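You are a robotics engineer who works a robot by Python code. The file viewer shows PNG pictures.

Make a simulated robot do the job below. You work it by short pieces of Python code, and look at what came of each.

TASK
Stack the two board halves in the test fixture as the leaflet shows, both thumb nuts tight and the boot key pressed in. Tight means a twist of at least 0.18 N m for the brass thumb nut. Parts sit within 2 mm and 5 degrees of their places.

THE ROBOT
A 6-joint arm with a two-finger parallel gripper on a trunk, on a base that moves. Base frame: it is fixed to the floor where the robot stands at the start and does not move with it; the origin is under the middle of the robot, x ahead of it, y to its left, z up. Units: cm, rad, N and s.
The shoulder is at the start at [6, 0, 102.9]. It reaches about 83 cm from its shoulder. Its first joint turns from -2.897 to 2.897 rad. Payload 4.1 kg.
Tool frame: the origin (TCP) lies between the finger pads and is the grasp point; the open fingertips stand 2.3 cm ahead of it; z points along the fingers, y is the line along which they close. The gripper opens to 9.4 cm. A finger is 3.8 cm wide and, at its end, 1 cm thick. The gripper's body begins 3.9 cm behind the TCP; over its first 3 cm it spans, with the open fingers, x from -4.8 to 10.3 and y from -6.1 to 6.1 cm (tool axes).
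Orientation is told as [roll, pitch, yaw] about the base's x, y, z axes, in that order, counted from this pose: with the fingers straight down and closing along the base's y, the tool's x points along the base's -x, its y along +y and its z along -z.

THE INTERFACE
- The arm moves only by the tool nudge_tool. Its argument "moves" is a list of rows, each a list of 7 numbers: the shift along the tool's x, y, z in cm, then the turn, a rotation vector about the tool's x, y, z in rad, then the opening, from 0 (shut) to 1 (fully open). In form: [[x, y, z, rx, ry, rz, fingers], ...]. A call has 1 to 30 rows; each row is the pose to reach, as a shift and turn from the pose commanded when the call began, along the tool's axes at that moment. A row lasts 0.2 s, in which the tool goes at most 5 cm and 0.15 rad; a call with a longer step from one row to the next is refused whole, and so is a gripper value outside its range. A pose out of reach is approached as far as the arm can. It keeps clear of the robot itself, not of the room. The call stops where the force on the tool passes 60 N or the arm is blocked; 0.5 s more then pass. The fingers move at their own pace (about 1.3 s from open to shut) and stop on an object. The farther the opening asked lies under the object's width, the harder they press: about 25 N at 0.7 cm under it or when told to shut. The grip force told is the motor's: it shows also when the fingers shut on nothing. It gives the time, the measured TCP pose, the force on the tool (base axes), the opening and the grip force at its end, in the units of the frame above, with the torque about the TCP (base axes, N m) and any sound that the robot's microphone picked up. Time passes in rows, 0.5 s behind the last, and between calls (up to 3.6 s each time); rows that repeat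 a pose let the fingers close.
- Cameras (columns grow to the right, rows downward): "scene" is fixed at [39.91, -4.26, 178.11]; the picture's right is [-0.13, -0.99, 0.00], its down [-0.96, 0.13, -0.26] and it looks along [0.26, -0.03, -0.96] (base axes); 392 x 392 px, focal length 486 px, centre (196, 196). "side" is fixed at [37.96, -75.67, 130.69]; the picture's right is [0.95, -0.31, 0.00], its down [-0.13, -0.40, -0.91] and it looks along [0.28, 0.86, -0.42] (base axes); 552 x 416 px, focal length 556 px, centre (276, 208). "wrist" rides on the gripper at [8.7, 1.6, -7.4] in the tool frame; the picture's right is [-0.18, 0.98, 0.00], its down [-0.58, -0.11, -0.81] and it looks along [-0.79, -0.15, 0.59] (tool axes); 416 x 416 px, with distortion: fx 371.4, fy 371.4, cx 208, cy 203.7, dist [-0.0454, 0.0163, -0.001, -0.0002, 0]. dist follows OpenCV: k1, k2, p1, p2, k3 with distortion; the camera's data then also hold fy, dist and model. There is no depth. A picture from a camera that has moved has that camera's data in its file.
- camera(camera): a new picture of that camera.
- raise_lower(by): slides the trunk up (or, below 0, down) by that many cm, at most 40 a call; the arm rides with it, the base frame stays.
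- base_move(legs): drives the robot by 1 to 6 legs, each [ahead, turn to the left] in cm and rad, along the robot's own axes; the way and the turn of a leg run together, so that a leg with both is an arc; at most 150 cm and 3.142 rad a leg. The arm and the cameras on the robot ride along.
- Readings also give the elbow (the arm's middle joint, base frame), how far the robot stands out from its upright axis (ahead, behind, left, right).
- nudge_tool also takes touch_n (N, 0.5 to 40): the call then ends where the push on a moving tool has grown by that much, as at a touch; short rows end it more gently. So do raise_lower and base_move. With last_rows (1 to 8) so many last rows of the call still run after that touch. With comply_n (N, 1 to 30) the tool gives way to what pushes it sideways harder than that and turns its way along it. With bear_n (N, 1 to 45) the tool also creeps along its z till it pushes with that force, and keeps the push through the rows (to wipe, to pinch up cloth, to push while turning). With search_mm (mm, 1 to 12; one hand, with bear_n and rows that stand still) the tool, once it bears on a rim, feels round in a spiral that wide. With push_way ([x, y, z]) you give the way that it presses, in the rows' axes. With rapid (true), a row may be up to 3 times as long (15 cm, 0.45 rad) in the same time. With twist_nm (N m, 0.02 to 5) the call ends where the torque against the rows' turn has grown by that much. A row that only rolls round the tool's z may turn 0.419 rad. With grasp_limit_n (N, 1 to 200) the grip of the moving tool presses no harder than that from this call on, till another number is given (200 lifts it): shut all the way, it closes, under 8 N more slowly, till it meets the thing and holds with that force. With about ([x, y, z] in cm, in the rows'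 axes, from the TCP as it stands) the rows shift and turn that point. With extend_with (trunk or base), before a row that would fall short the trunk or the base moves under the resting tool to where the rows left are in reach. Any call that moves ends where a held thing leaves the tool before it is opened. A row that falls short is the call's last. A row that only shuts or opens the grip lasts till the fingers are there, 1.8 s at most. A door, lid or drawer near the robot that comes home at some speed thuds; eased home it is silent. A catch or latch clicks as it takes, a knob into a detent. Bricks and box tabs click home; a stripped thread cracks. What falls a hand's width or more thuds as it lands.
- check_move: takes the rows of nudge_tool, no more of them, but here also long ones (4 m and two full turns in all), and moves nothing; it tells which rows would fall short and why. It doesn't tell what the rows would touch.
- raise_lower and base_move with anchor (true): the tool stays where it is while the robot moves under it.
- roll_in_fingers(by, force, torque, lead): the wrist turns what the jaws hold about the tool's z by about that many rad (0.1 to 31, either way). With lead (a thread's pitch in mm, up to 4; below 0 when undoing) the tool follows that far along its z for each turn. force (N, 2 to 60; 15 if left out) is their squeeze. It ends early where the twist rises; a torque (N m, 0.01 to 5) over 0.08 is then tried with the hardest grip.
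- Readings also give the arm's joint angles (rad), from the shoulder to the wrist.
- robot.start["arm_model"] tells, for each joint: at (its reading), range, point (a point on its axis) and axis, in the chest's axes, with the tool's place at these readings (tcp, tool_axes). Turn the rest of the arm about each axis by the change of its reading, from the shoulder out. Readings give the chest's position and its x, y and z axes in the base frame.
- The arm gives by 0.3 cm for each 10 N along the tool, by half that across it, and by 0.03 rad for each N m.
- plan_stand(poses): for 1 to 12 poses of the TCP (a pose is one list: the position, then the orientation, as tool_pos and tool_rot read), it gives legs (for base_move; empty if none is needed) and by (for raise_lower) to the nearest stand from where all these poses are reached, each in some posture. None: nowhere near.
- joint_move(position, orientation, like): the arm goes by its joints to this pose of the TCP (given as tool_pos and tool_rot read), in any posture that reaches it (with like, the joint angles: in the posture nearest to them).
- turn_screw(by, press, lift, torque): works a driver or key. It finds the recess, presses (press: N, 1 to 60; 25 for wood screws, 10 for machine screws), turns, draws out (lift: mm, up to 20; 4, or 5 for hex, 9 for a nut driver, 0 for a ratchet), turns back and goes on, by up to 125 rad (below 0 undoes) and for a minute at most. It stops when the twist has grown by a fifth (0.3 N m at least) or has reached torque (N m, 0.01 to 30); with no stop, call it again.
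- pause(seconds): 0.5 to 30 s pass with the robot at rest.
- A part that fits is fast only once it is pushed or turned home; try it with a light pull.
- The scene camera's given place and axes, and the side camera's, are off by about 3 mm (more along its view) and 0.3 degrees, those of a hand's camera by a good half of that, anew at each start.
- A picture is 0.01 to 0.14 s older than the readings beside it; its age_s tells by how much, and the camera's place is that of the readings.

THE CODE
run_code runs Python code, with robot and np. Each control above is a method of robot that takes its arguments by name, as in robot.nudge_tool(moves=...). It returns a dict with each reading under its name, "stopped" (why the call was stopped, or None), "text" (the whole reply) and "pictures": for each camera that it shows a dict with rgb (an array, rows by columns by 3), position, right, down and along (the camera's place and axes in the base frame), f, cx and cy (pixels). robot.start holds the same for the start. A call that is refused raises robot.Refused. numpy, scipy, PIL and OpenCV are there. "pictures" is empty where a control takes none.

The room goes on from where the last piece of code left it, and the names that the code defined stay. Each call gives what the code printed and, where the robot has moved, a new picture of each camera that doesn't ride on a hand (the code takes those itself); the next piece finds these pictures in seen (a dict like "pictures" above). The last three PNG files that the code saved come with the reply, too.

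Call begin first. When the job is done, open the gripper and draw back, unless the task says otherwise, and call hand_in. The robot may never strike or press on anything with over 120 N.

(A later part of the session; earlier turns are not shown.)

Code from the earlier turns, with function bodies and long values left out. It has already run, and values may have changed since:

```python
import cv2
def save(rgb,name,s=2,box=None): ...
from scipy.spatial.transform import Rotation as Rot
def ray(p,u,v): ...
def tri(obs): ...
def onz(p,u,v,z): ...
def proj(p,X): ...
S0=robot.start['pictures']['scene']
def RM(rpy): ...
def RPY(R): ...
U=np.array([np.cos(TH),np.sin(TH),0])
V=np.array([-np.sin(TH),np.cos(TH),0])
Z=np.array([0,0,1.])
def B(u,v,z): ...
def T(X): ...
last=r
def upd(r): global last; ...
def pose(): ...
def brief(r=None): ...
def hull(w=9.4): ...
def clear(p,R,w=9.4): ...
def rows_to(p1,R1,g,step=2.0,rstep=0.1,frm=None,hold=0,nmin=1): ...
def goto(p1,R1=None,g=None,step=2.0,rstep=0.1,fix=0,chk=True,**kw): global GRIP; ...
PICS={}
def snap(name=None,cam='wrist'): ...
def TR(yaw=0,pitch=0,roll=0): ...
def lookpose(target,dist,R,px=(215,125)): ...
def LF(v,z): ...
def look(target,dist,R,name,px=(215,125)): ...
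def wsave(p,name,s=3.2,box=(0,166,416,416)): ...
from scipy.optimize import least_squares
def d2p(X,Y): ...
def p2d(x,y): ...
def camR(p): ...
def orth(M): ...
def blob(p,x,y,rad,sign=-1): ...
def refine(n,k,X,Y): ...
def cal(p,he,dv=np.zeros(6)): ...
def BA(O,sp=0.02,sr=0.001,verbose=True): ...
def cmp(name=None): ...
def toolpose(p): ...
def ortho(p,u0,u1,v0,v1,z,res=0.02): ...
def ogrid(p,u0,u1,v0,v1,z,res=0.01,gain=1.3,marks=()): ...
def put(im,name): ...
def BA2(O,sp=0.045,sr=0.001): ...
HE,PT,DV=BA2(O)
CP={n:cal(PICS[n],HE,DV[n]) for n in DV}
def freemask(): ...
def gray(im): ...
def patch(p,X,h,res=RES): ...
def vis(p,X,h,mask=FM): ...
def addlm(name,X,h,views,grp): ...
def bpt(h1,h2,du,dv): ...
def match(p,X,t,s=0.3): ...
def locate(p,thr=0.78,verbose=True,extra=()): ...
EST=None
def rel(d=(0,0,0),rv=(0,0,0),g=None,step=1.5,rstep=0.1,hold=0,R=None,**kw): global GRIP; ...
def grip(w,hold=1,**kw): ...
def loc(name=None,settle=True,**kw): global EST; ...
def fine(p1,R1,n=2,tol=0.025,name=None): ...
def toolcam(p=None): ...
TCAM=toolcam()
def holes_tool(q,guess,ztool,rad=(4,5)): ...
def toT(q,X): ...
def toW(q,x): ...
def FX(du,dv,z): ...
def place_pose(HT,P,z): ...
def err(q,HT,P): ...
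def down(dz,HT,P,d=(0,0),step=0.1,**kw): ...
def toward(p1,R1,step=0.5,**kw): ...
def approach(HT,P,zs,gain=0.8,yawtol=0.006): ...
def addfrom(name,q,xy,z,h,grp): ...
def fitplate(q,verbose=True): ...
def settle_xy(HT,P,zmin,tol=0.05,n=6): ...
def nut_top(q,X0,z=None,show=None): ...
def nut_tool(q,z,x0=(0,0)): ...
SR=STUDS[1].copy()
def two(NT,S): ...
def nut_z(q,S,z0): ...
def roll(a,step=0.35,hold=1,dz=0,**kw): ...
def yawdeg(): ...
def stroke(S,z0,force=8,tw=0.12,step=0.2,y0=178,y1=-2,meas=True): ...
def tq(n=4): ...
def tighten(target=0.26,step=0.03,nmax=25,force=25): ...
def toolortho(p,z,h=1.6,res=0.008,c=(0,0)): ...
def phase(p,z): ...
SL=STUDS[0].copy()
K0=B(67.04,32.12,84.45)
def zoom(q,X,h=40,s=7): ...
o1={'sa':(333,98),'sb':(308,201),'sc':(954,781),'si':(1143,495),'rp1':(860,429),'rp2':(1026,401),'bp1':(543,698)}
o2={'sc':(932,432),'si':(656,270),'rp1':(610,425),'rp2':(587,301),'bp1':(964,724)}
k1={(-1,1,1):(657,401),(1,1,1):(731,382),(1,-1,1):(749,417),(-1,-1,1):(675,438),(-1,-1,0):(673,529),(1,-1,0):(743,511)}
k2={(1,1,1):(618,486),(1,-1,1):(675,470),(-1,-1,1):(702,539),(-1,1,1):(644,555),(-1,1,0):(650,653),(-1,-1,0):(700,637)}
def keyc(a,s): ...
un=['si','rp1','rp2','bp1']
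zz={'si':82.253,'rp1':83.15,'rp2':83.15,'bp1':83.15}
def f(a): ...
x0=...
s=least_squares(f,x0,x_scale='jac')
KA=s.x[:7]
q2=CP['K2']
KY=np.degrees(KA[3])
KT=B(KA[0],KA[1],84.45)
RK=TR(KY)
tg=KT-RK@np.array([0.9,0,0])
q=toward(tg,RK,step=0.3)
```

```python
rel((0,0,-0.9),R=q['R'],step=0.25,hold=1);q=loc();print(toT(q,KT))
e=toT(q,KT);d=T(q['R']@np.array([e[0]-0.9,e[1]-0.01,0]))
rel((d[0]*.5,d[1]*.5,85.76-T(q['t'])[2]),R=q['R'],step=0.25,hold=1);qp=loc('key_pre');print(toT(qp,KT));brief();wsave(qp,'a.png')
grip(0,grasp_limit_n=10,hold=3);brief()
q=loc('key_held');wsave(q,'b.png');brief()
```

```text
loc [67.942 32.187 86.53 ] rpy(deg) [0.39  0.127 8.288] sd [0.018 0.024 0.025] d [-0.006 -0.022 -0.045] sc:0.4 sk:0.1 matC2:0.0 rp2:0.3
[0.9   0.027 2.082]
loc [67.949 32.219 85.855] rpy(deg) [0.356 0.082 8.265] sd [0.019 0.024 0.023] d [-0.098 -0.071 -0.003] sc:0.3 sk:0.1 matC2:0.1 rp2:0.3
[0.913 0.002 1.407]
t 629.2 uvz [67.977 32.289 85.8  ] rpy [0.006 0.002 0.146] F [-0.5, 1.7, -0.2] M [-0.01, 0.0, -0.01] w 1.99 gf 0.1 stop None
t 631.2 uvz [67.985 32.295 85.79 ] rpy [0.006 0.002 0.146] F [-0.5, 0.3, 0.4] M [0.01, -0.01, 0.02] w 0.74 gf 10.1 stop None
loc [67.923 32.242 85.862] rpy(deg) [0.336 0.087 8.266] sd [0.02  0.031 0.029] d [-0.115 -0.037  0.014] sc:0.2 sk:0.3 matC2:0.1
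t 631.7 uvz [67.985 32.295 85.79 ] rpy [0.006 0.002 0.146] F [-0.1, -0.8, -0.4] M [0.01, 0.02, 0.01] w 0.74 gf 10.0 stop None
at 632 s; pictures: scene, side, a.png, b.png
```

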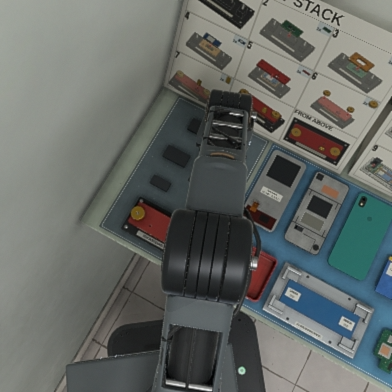

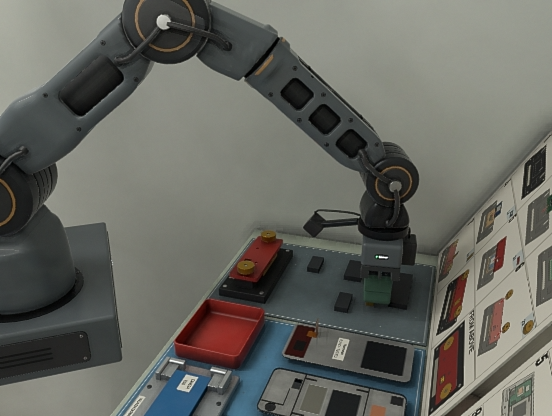

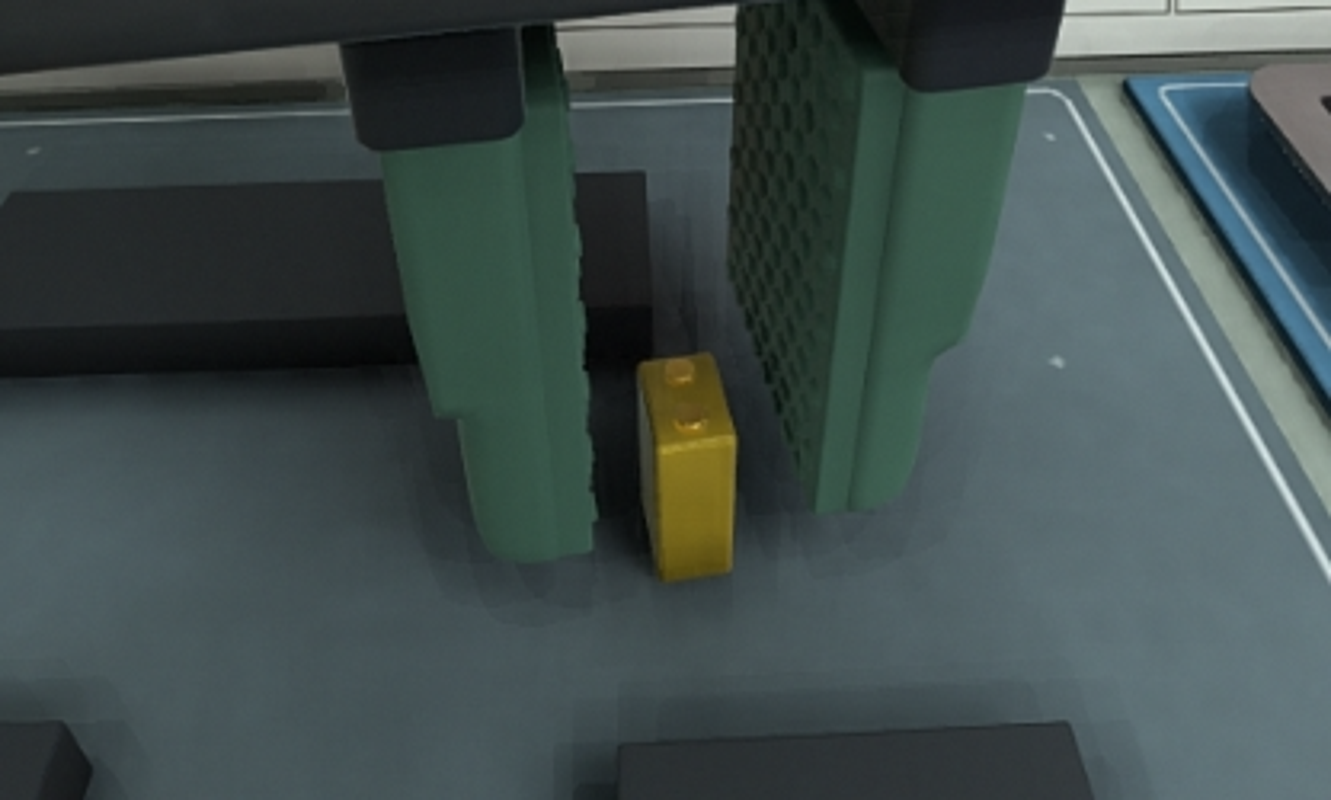

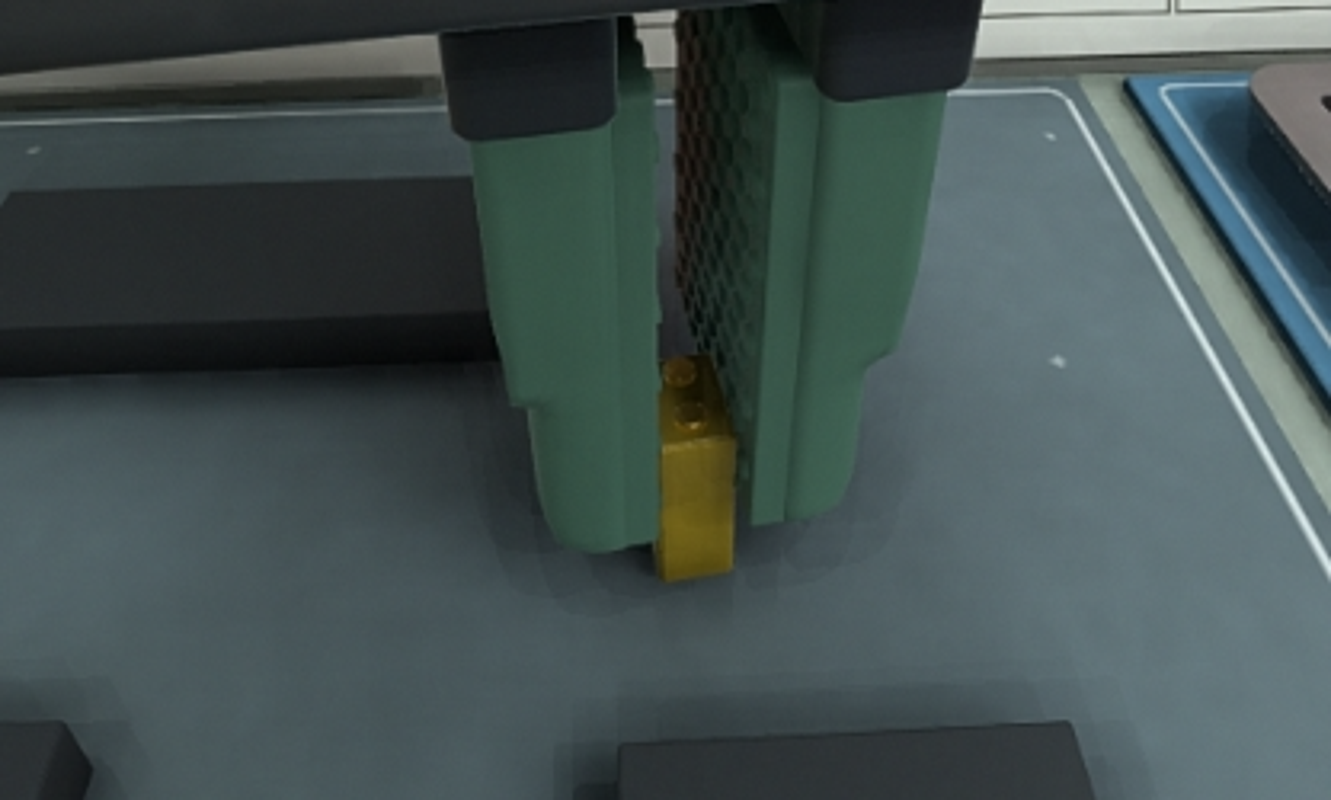

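```python
kk={(-1,1,0):(638,364),(-1,-1,0):(712,352),(1,-1,0):(736,433),(1,1,0):(659,446),(1,1,1):(663,583),(1,-1,1):(733,573)}
def f(a): return np.concatenate([(proj(TCAM,a[:3]+np.array([s[0]*a[3]/2,s[1]*a[4]/2,s[2]*a[5]]))[0]-d2p(*xy))/0.4 for s,xy in kk.items()]+[[(a[2]-1.40)/0.02]])
s=least_squares(f,[.9,0,1.4,1.15,.75,2.2]);print(s.x,s.fun.round(1))
KB=np.array([s.x[0],s.x[1],3.6])
grip(0,grasp_limit_n=25,hold=2)
rel((0,0,1.5),step=0.4);rel((0,0,5.2),step=1);brief()
SK=B(47.32,32.61,85.23);R1=TR(90.1);t1=SK-R1@KB;t1[2]=92.3
goto(B(58,33,92.5),R1);goto(t1,R1);q=loc();print(T(toW(q,KB)-SK));wsave(q,'a.png')
put(ogrid(q,45.5,50,30,36,85.96,res=0.006),'b.png')
```

```text
[ 0.909 -0.001  1.4    1.084  0.756  2.22 ] [-1.6  1.  -0.8 -0.4 -1.1 -0.8 -0.2  0.2  1.9 -0.6  2.   0.7 -0. ]
t 635.2 uvz [68.042 32.437 92.39 ] rpy [0.006 0.    0.146] F [0.1, -1.2, 0.3] M [-0.01, 0.01, 0.03] w 0.74 gf 9.6 stop None
loc [47.268 33.601 92.215] rpy(deg) [ 0.058 -0.217 89.898] sd [0.007 0.012 0.018] d [-0.015 -0.009 -0.019] sa:0.1 sb:0.1 se:0.2 sf:0.1 lab0:0.2 lab1:0.0 lab2:0.0 lab3:0.1 lab4:0.1 matC:0.2 gpadC:0.1 lf4:0.1 lf5:0.1 lf6:0.0 lf7:0.1 lf8:0.1 lf9:0.0 lf10:0.1 lf11:0.1 lf12:0.1
[-0.057  0.096  3.381]
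at 641 s; pictures: scene, side, a.png, b.png
```

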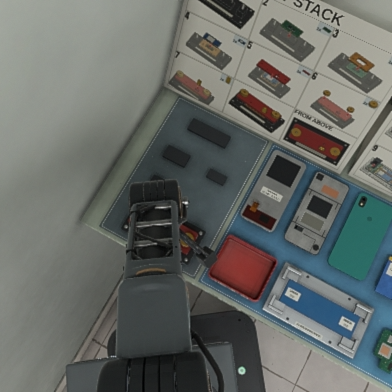

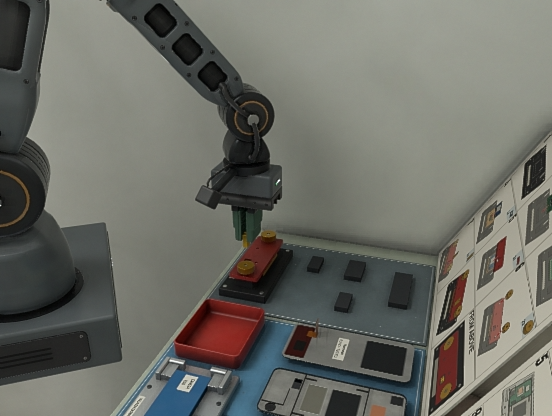

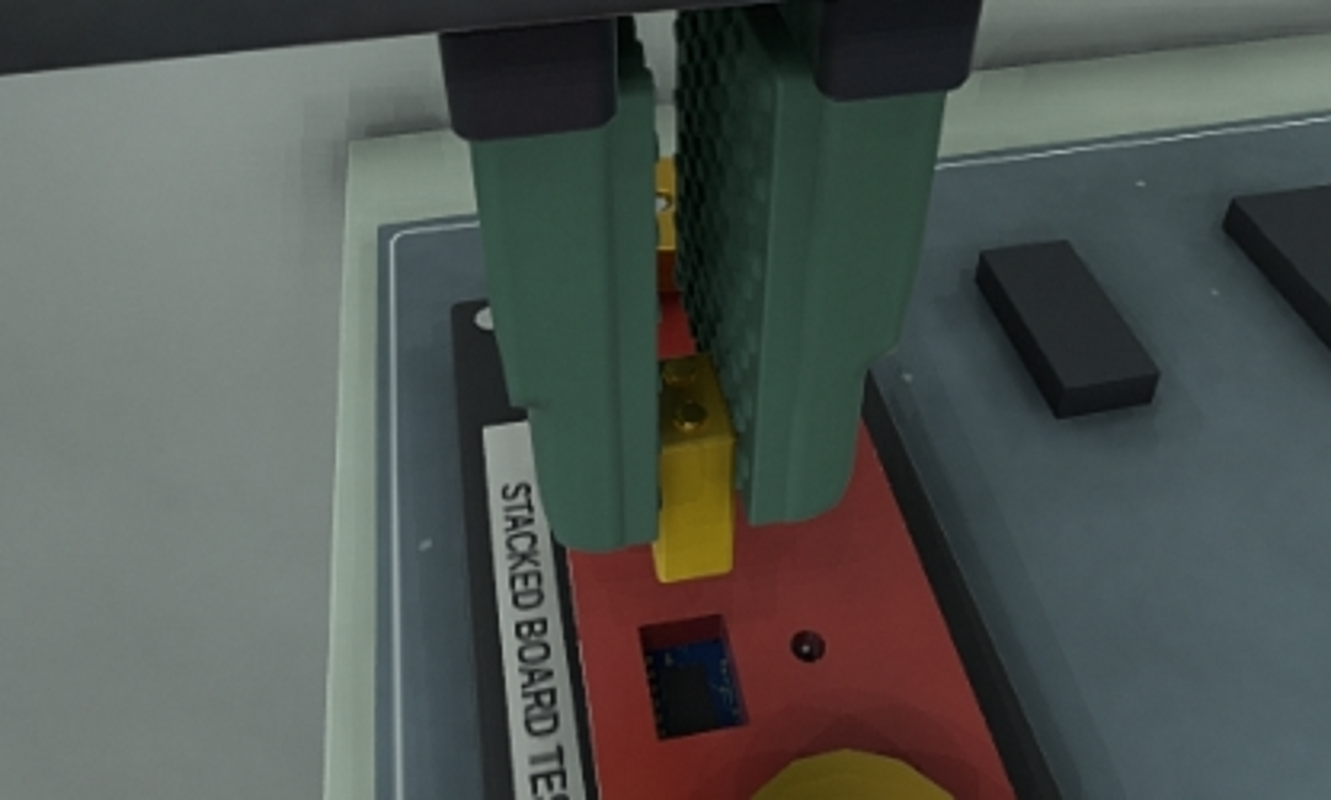

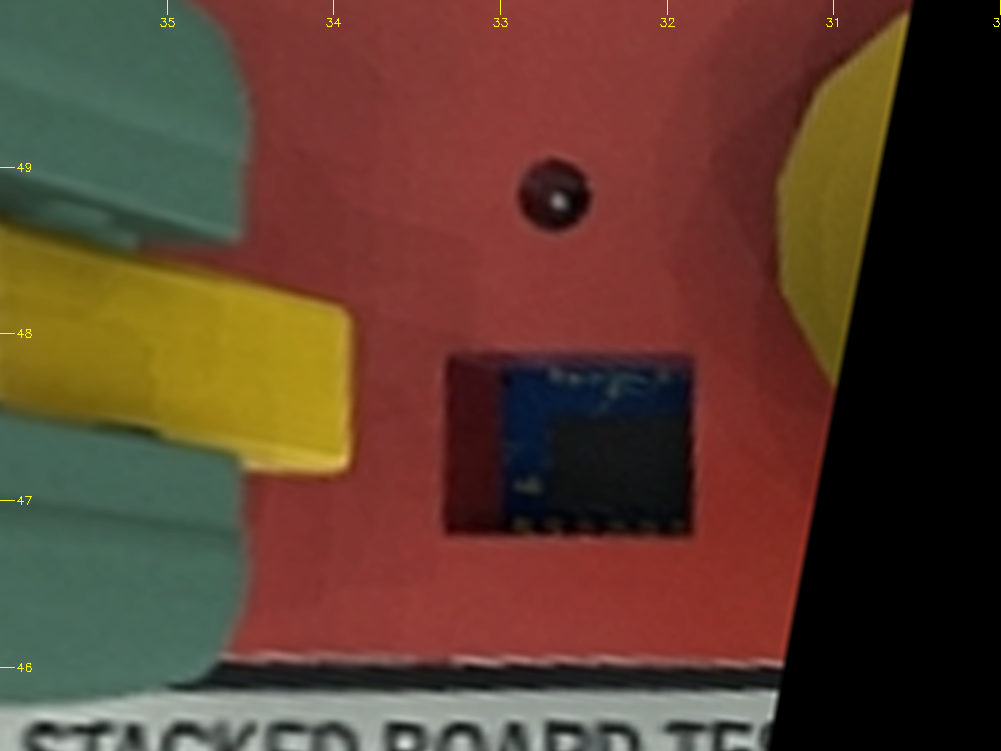

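```python
SK=B(47.305,32.61,85.23)
HT,PP=two(KB,SK)
q=approach(HT,PP,[87.6,86.9,86.5,86.2],gain=0.7,yawtol=0.012)
ok=settle_xy(HT,PP,86.02,tol=0.05);print(ok)
if ok:
    q=approach(HT,PP,[85.8,85.5],gain=0.5,yawtol=1)
wsave(EST,'a.png')
```

```text
z 87.588 err [-0.068  0.064 -0.064  0.064] yaw 0.1 rp [ 0.082 -0.202] F [1.1, 0.0, -0.2]
z 86.924 err [-0.083  0.036 -0.08   0.036] yaw 0.09 rp [ 0.038 -0.22 ] F [-0.1, -0.5, 0.7]
z 86.414 err [ 0.035 -0.025  0.039 -0.025] yaw 0.11 rp [ 0.027 -0.216] F [0.7, 0.2, -0.3]
z 86.209 err [-0.011  0.063 -0.007  0.063] yaw 0.11 rp [ 0.034 -0.189] F [0.8, 0.5, -0.2]
z 86.134 err [ 0.016 -0.004  0.02  -0.004] yaw 0.11 rp [ 0.042 -0.244] F [-0.043 -0.28   0.1  ] [ 0.119  0.125 -0.08 ] M [ 0.05 -0.    0.03]
True
z 85.83 err [ 0.015 -0.005  0.018 -0.005] yaw 0.1 rp [ 0.054 -0.203] F [-0.8, 0.7, -0.1]
z 85.494 err [ 0.019 -0.03   0.023 -0.03 ] yaw 0.12 rp [ 0.009 -0.253] F [-0.5, -0.3, -0.5]
at 650 s; pictures: scene, side, a.png
```

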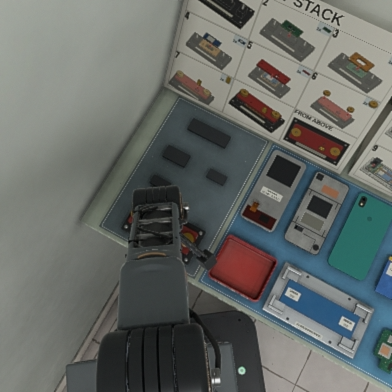

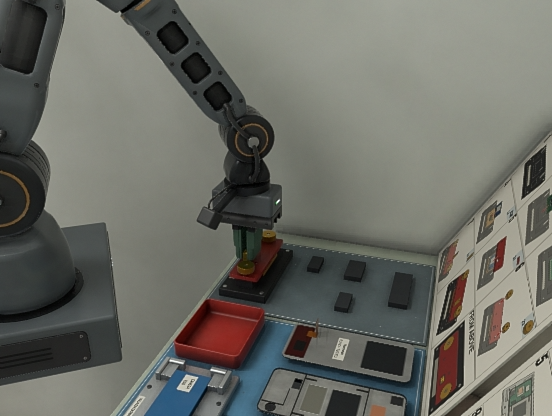

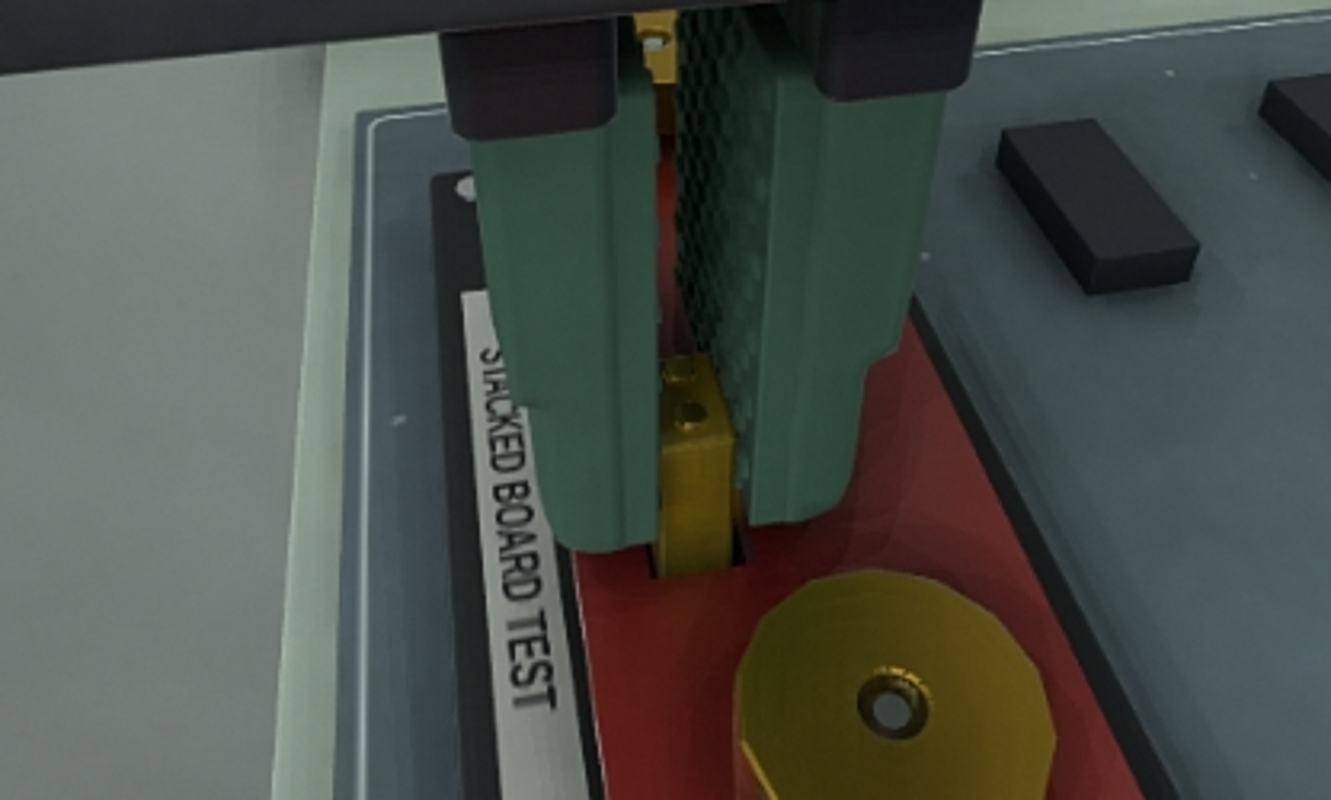

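```python
STD=('time','tool_pos','tool_rot','wrist_force','mean force','ft_torque','grip_width','gripper_force','joint','elbow','trunk','robot x','stands','chest')
def extra(r): return [l for l in r['text'].split('\n') if not l.startswith(STD)]
def press(dz,**kw):
    r=rel((0,0,-dz),R=EST['R'],step=0.07,hold=1,**kw);x=extra(r);f=r['wrist_force'];q=loc(verbose=False);x+=extra(last)
    e,da,z0=err(q,HT,PP);print('z',round(z0,3),'err',e.mean(0)[:2],'F',f,T(last['mean force']),'gf',last['gripper_force'],last['grip_width'],x)
    return x
for i in range(6):
    x=press(0.13,grasp_limit_n=200)
    if x or last['mean force'][2]>9: break
wsave(EST,'a.png')
```

```text
z 85.406 err [-0.029 -0.06 ] F [0.6, -0.2, -0.4] [ 0.317  0.295 -0.39 ] gf 9.7 0.74 []
z 85.248 err [-0.03  -0.068] F [-0.7, 0.0, 0.4] [-0.097 -0.543  0.54 ] gf 9.8 0.74 ['heard: snap']
at 652 s; pictures: scene, side, a.png
```

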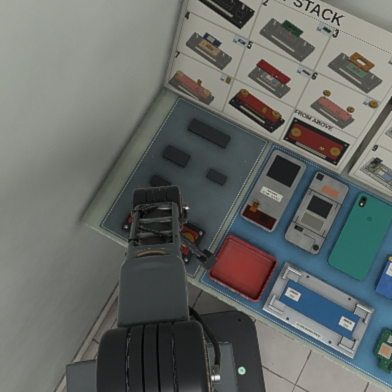

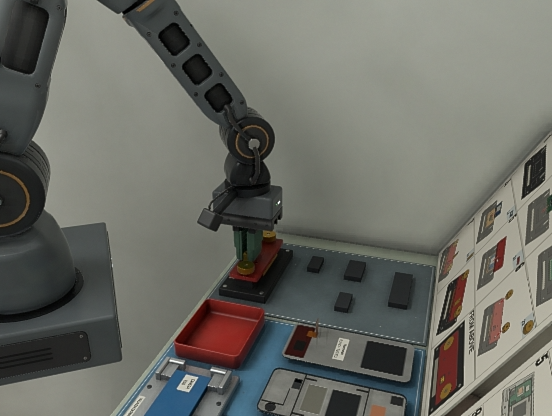

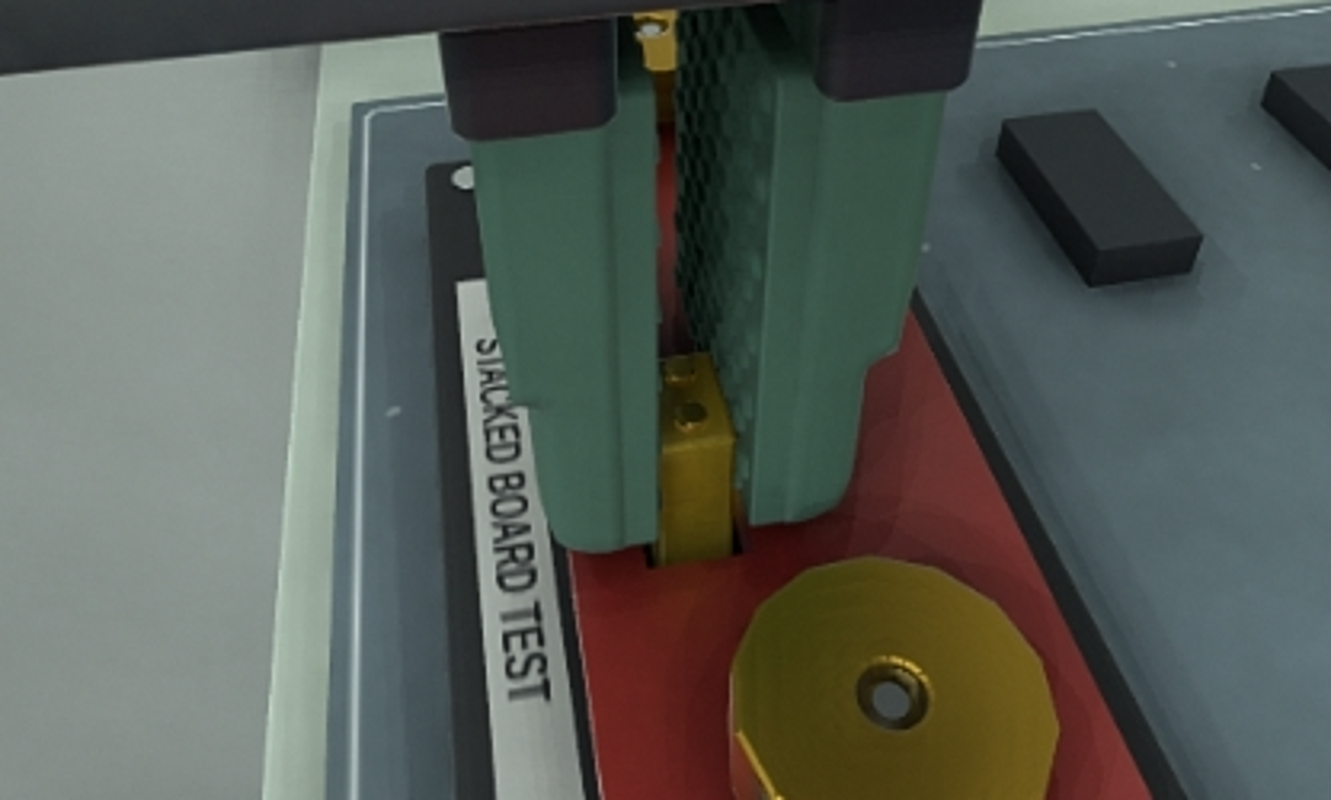

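```python
for i in range(6):
    x=press(0.12)
    if last['mean force'][2]>7.5: break
wsave(EST,'a.png')
```

```text
z 85.237 err [-0.032 -0.073] F [-0.6, -1.4, 2.4] [-0.305 -0.125  2.83 ] gf 9.8 0.74 []
z 85.239 err [-0.039 -0.071] F [-0.7, 0.0, 5.5] [-0.335 -0.271  5.56 ] gf 10.0 0.74 []
z 85.177 err [-0.049 -0.071] F [0.0, -0.3, 9.2] [-0.859 -0.469  9.47 ] gf 9.5 0.74 []
at 656 s; pictures: scene, side, a.png
```

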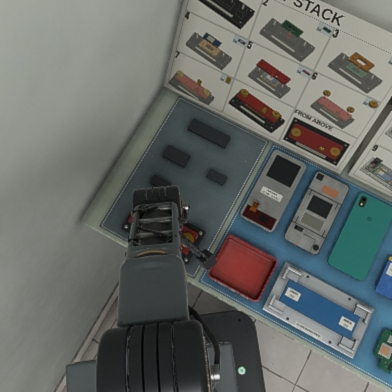

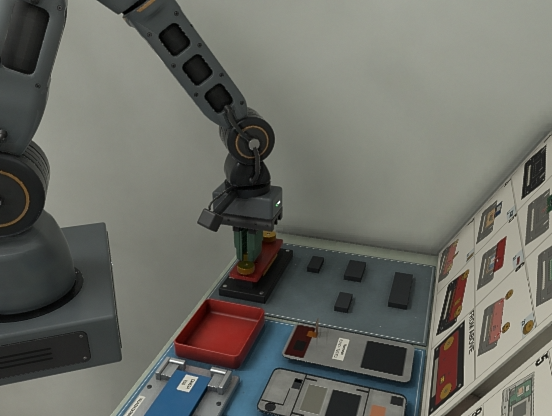

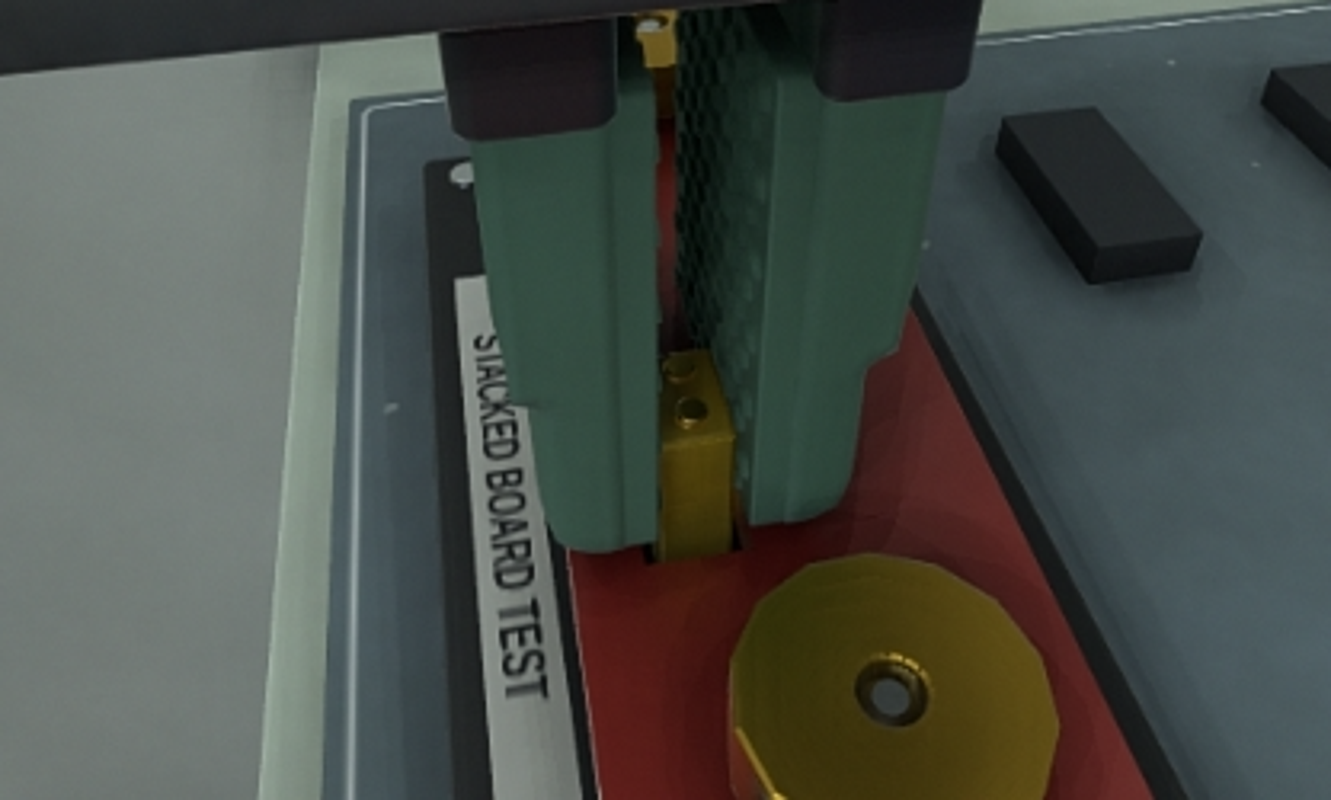

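```python
x=press(-0.2)
for i in range(4):
    if last['mean force'][2]<-1.5: break
    x=press(-0.11)
    if err(EST,HT,PP)[2]>85.33: break
wsave(EST,'a.png')
```

```text
z 85.186 err [-0.028 -0.062] F [0.2, -0.5, 5.3] [1.021 0.738 5.14 ] gf 9.7 0.74 []
z 85.195 err [-0.004 -0.05 ] F [0.3, -0.7, 3.3] [-0.319 -0.309  3.34 ] gf 9.5 0.74 []
z 85.236 err [-0.003 -0.056] F [0.6, 0.3, -1.9] [-0.049 -0.272 -1.71 ] gf 10.2 0.74 []
at 660 s; pictures: scene, side, a.png
```

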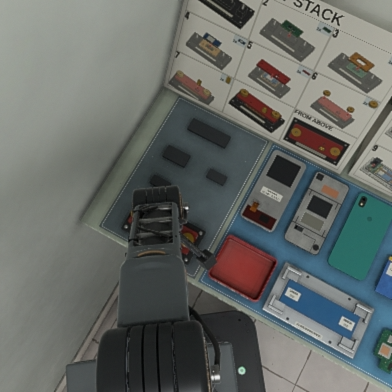

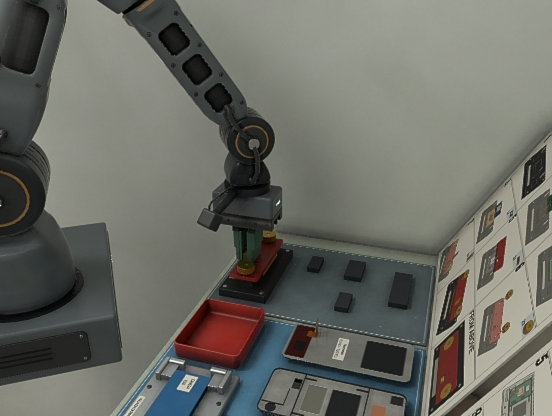

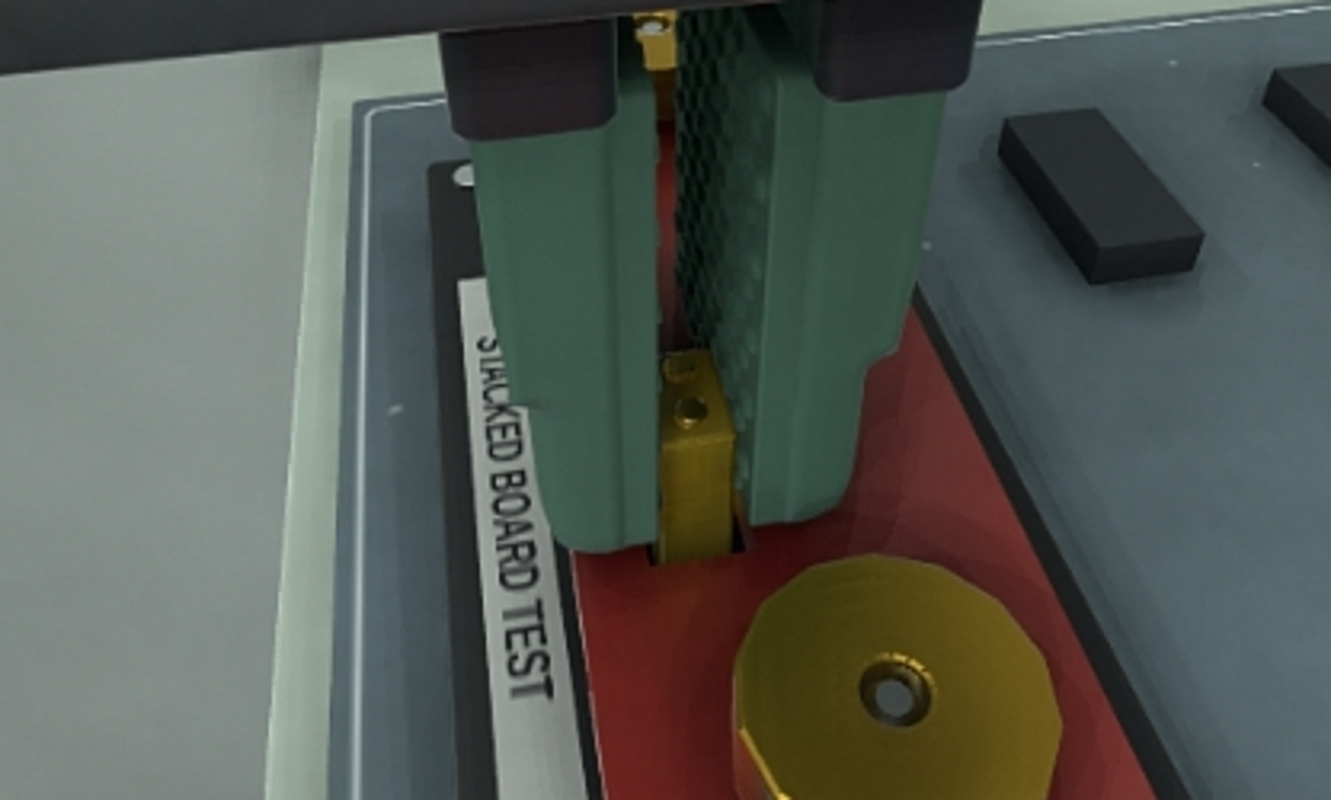

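```python
for i in range(3):
    x=press(0.12)
    if last['mean force'][2]>2.5: break
r=grip(2.2,hold=3);print(extra(r));brief()
r=rel((0,0,1.5),R=EST['R'],step=0.3);print(extra(r));rel((0,0,3),step=1,g=1.0)
goto(B(48.0,29.0,93.5),TR(90));q=loc('E1');CP['E1']=q;wsave(q,'a.png');print(nut_z(q,SR,87.26),nut_z(q,SL,87.26))
goto(B(45.0,34.5,94),TR(10));q=loc('E2');CP['E2']=q;wsave(q,'b.png')
put(np.vstack([ogrid(CP['E1'],45.5,51.5,28,42,85.96),ogrid(CP['E2'],45.5,51.5,28,42,85.96)]),'c.png')
```

```text
z 85.193 err [ 0.002 -0.035] F [0.5, -0.3, 2.4] [ 0.788 -0.414  1.96 ] gf 9.6 0.74 []
z 85.196 err [-0.002 -0.031] F [0.3, -0.6, 5.8] [-0.027 -0.268  5.98 ] gf 10.1 0.74 []
[]
t 664.1 uvz [47.371 33.432 88.84 ] rpy [-0.001 -0.003  1.571] F [-0.4, 0.8, -0.3] M [0.0, 0.01, 0.01] w 2.25 gf 0.0 stop None
[]
loc [47.967 29.01  93.4  ] rpy(deg) [-0.117 -0.232 89.904] sd [0.009 0.012 0.017] d [-0.089 -0.031 -0.027] scFL:0.1 scBR:0.2 sa:0.3 sd:0.2 se:0.1 sf:0.1 lab0:0.1 lab1:0.1 lab2:0.1 lab3:0.0 lab4:0.0 lab5:0.0 lab6:0.3 matC:0.1 gpadC:0.1 sg:0.3 sh:0.1 lf0:0.2 lf1:0.4 lf2:0.1 lf3:0.1 lf4:0.1 lf5:0.1 lf6:0.1 lf7:0.0 lf8:0.1 lf9:0.1 lf10:0.1 lf11:0.2 lf12:0.0
(np.float64(87.278), array([ 0.016, -0.004]), np.float64(0.279)) (np.float64(87.213), array([ 0.005, -0.001]), np.float64(0.274))
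loc [44.882 34.402 93.998] rpy(deg) [-0.413  0.154 10.075] sd [0.008 0.01  0.015] d [ 0.005 -0.041 -0.086] scFL:0.1 scFR:0.2 sa:0.3 sb:0.2 sc:0.2 lab0:0.1 lab1:0.1 lab2:0.1 lab3:0.1 lab4:0.1 lab5:0.1 lab6:0.1 gpadC:0.4 lf0:0.0 lf1:0.3 lf2:0.1 lf3:0.1 lf4:0.1 lf5:0.1 lf6:0.0 lf7:0.1 lf8:0.1 lf9:0.0 lf10:0.0 lf11:0.2 lf12:0.1
at 672 s; pictures: scene, side, a.png, b.png, c.png
```

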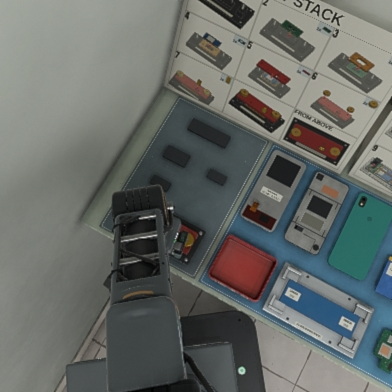

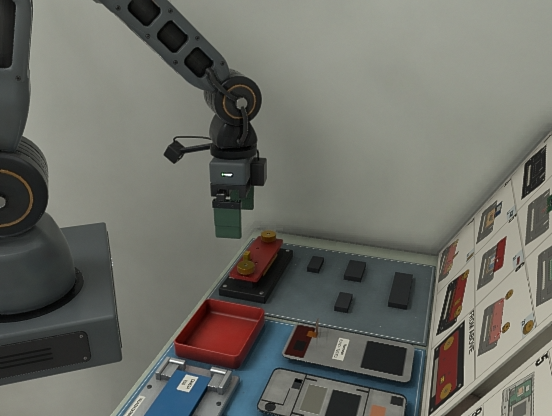

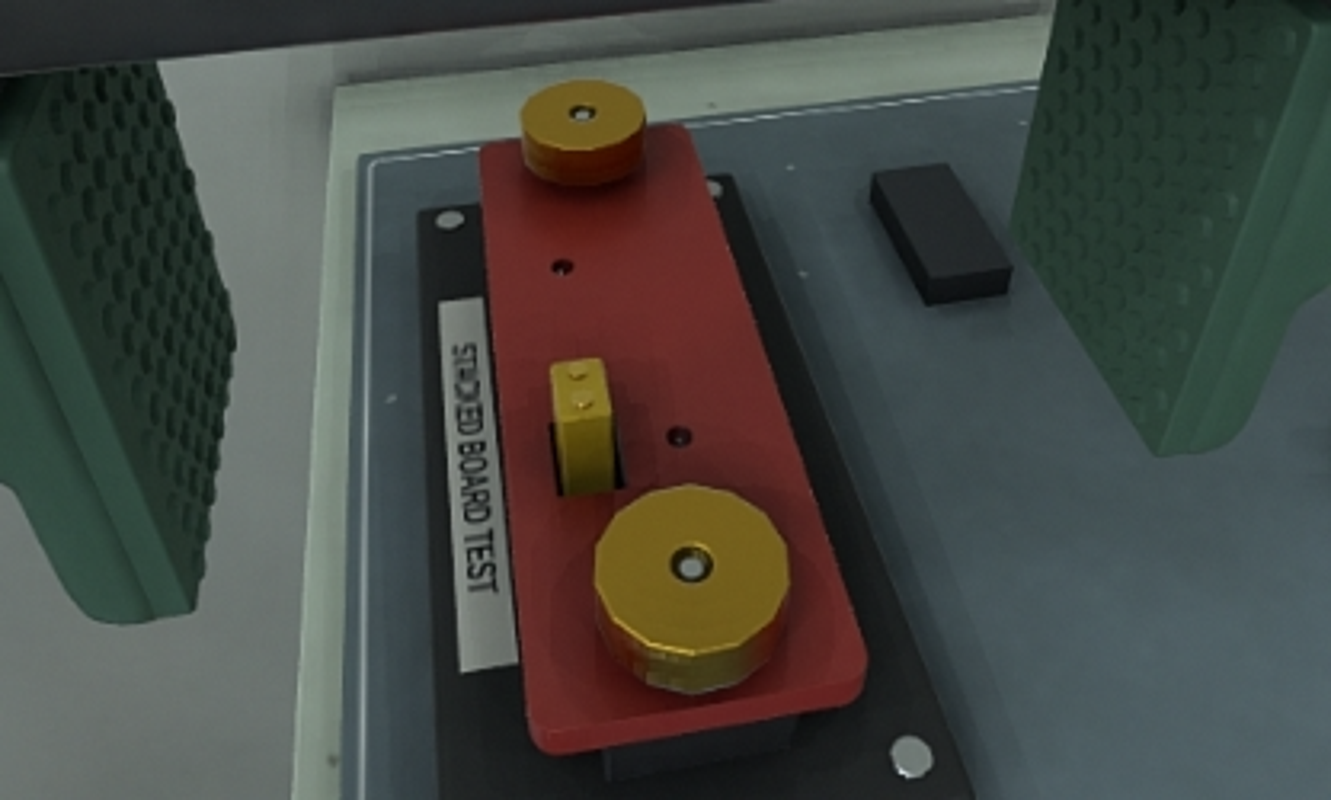

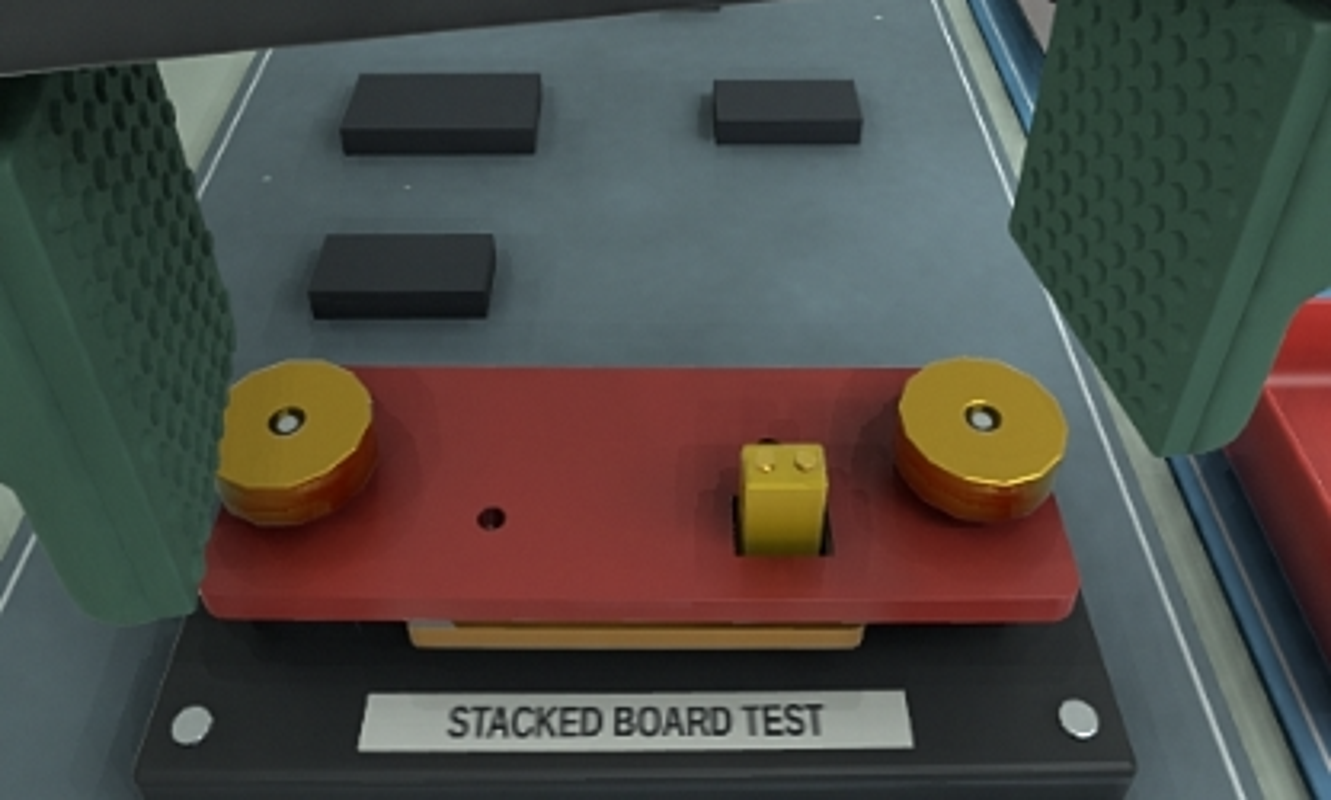

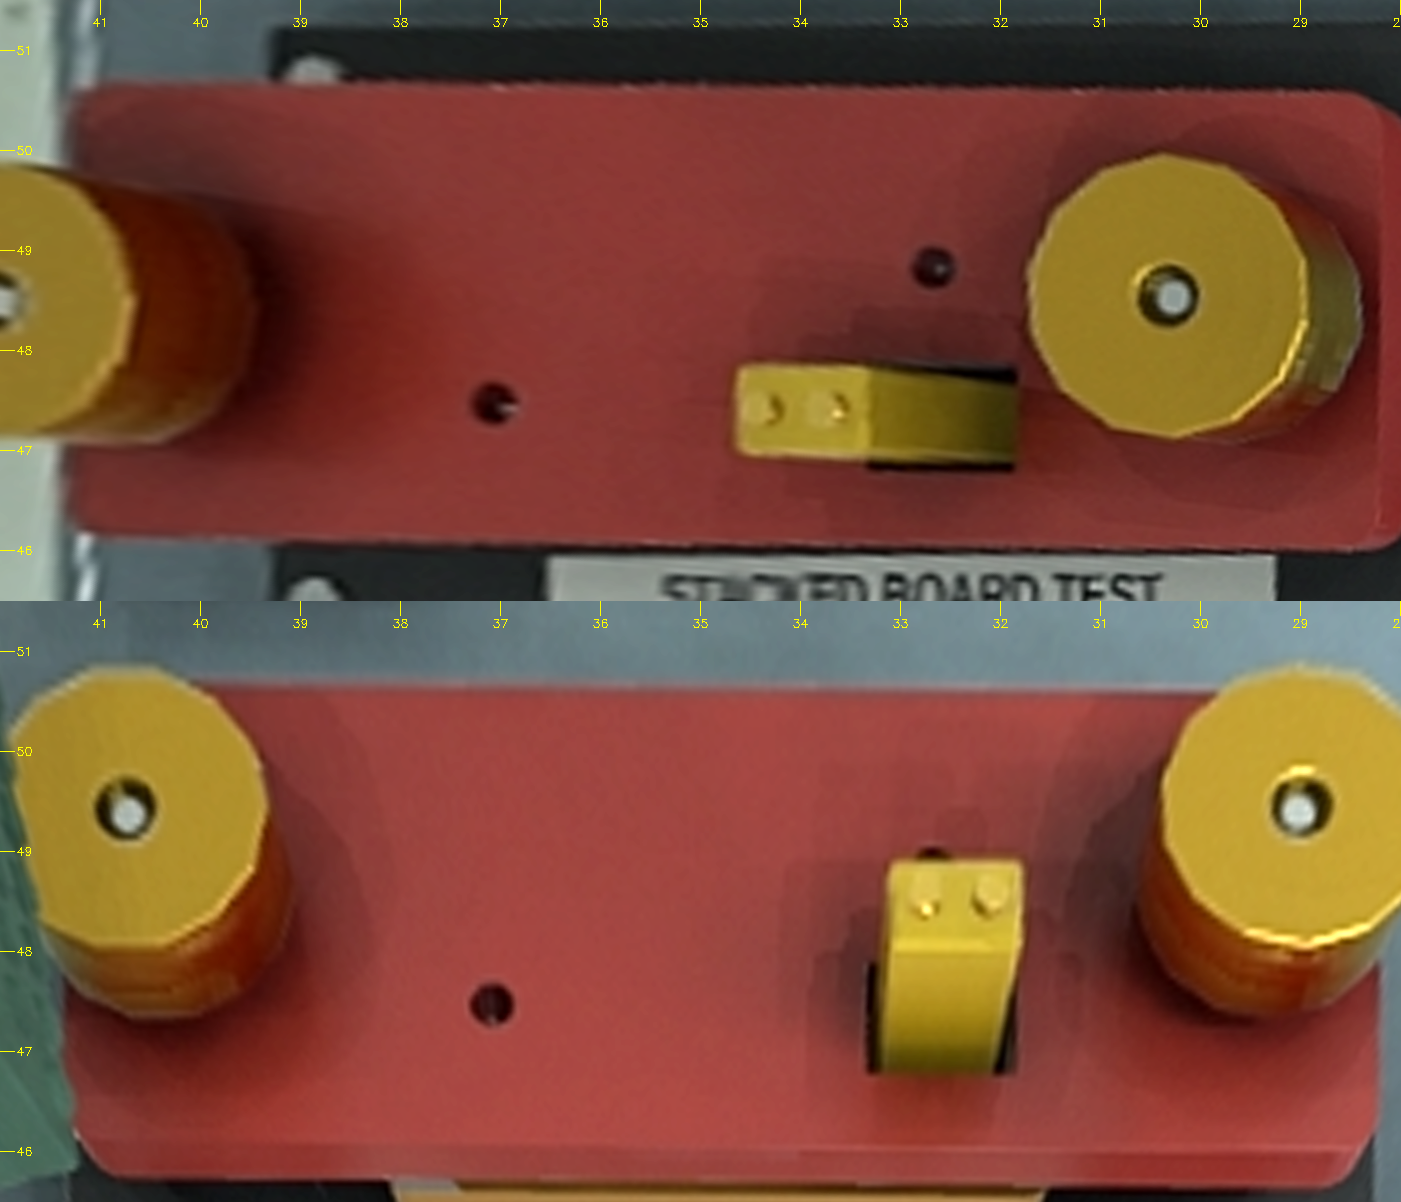

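```python
A=tri([(CP['E1'],*d2p(577,371)),(CP['E2'],*d2p(766,463))]);Bq=tri([(CP['E1'],*d2p(584,400)),(CP['E2'],*d2p(805,461))])
print('key studs',T(A[0]),T(Bq[0]),A[1],Bq[1],'centre off',T((A[0]+Bq[0])/2-FX(-1,-2.2,87.5)))
h=tri([(CP['E1'],*d2p(562,267)),(CP['E2'],*d2p(490,518))]);print('plate hole off',T(h[0]-FX(-.9,2.3,85.96)),T(onz(CP['E1'],*d2p(679,436),85.96)-FX(.5,-2.1,85.96)))
rel((0,0,10),step=2)
goto(np.array([46,-17,108.]),RM([0,0,0]));print(last['text'])
upd(robot.pause(seconds=2))
a=snap(cam='scene');b=snap(cam='side')
save(np.hstack([S0['rgb'],a['rgb']]),'a.png',2);save(b['rgb'],'b.png',3,(180,130,552,416))
```

```text
key studs [47.283 32.924 87.504] [47.318 32.344 87.492] [0.0, 0.0] [0.007, 0.007] centre off [-0.021  0.001 -0.002]
plate hole off [ 0.057 -0.032 -0.012] [ 0.001 -0.051  0.   ]
time: 676.1
tool_pos: [45.91, -16.9, 107.97]
tool_rot: [0.005, 0.0, -0.002]
wrist_force: [-0.3, -0.4, 0.5]
ft_torque: [-0.01, -0.02, -0.01]
grip_width: 9.39
gripper_force: 0.0
joint angles: [0.681, -0.305, 0.0, 2.224, 0.005, 1.227, -0.682]
elbow: [20.31, 3.74, 133.81]
joints allow a turn about the tool's z of: [3.665, -2.269]
trunk travel left (down, up): [-45.9, 13.1]
robot x, y, heading: [18.49, 0.19, 0.0]
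stands out: [32.2, 25.8, 27.5, 26.8]
chest position: [18.88, 0.03, 102.85]
chest axes: [[1.0, -0.0021, 0.0001], [0.0021, 1.0, -0.0002], [-0.0001, 0.0002, 1.0]]
at 678 s; pictures: scene, side, a.png, b.png
```

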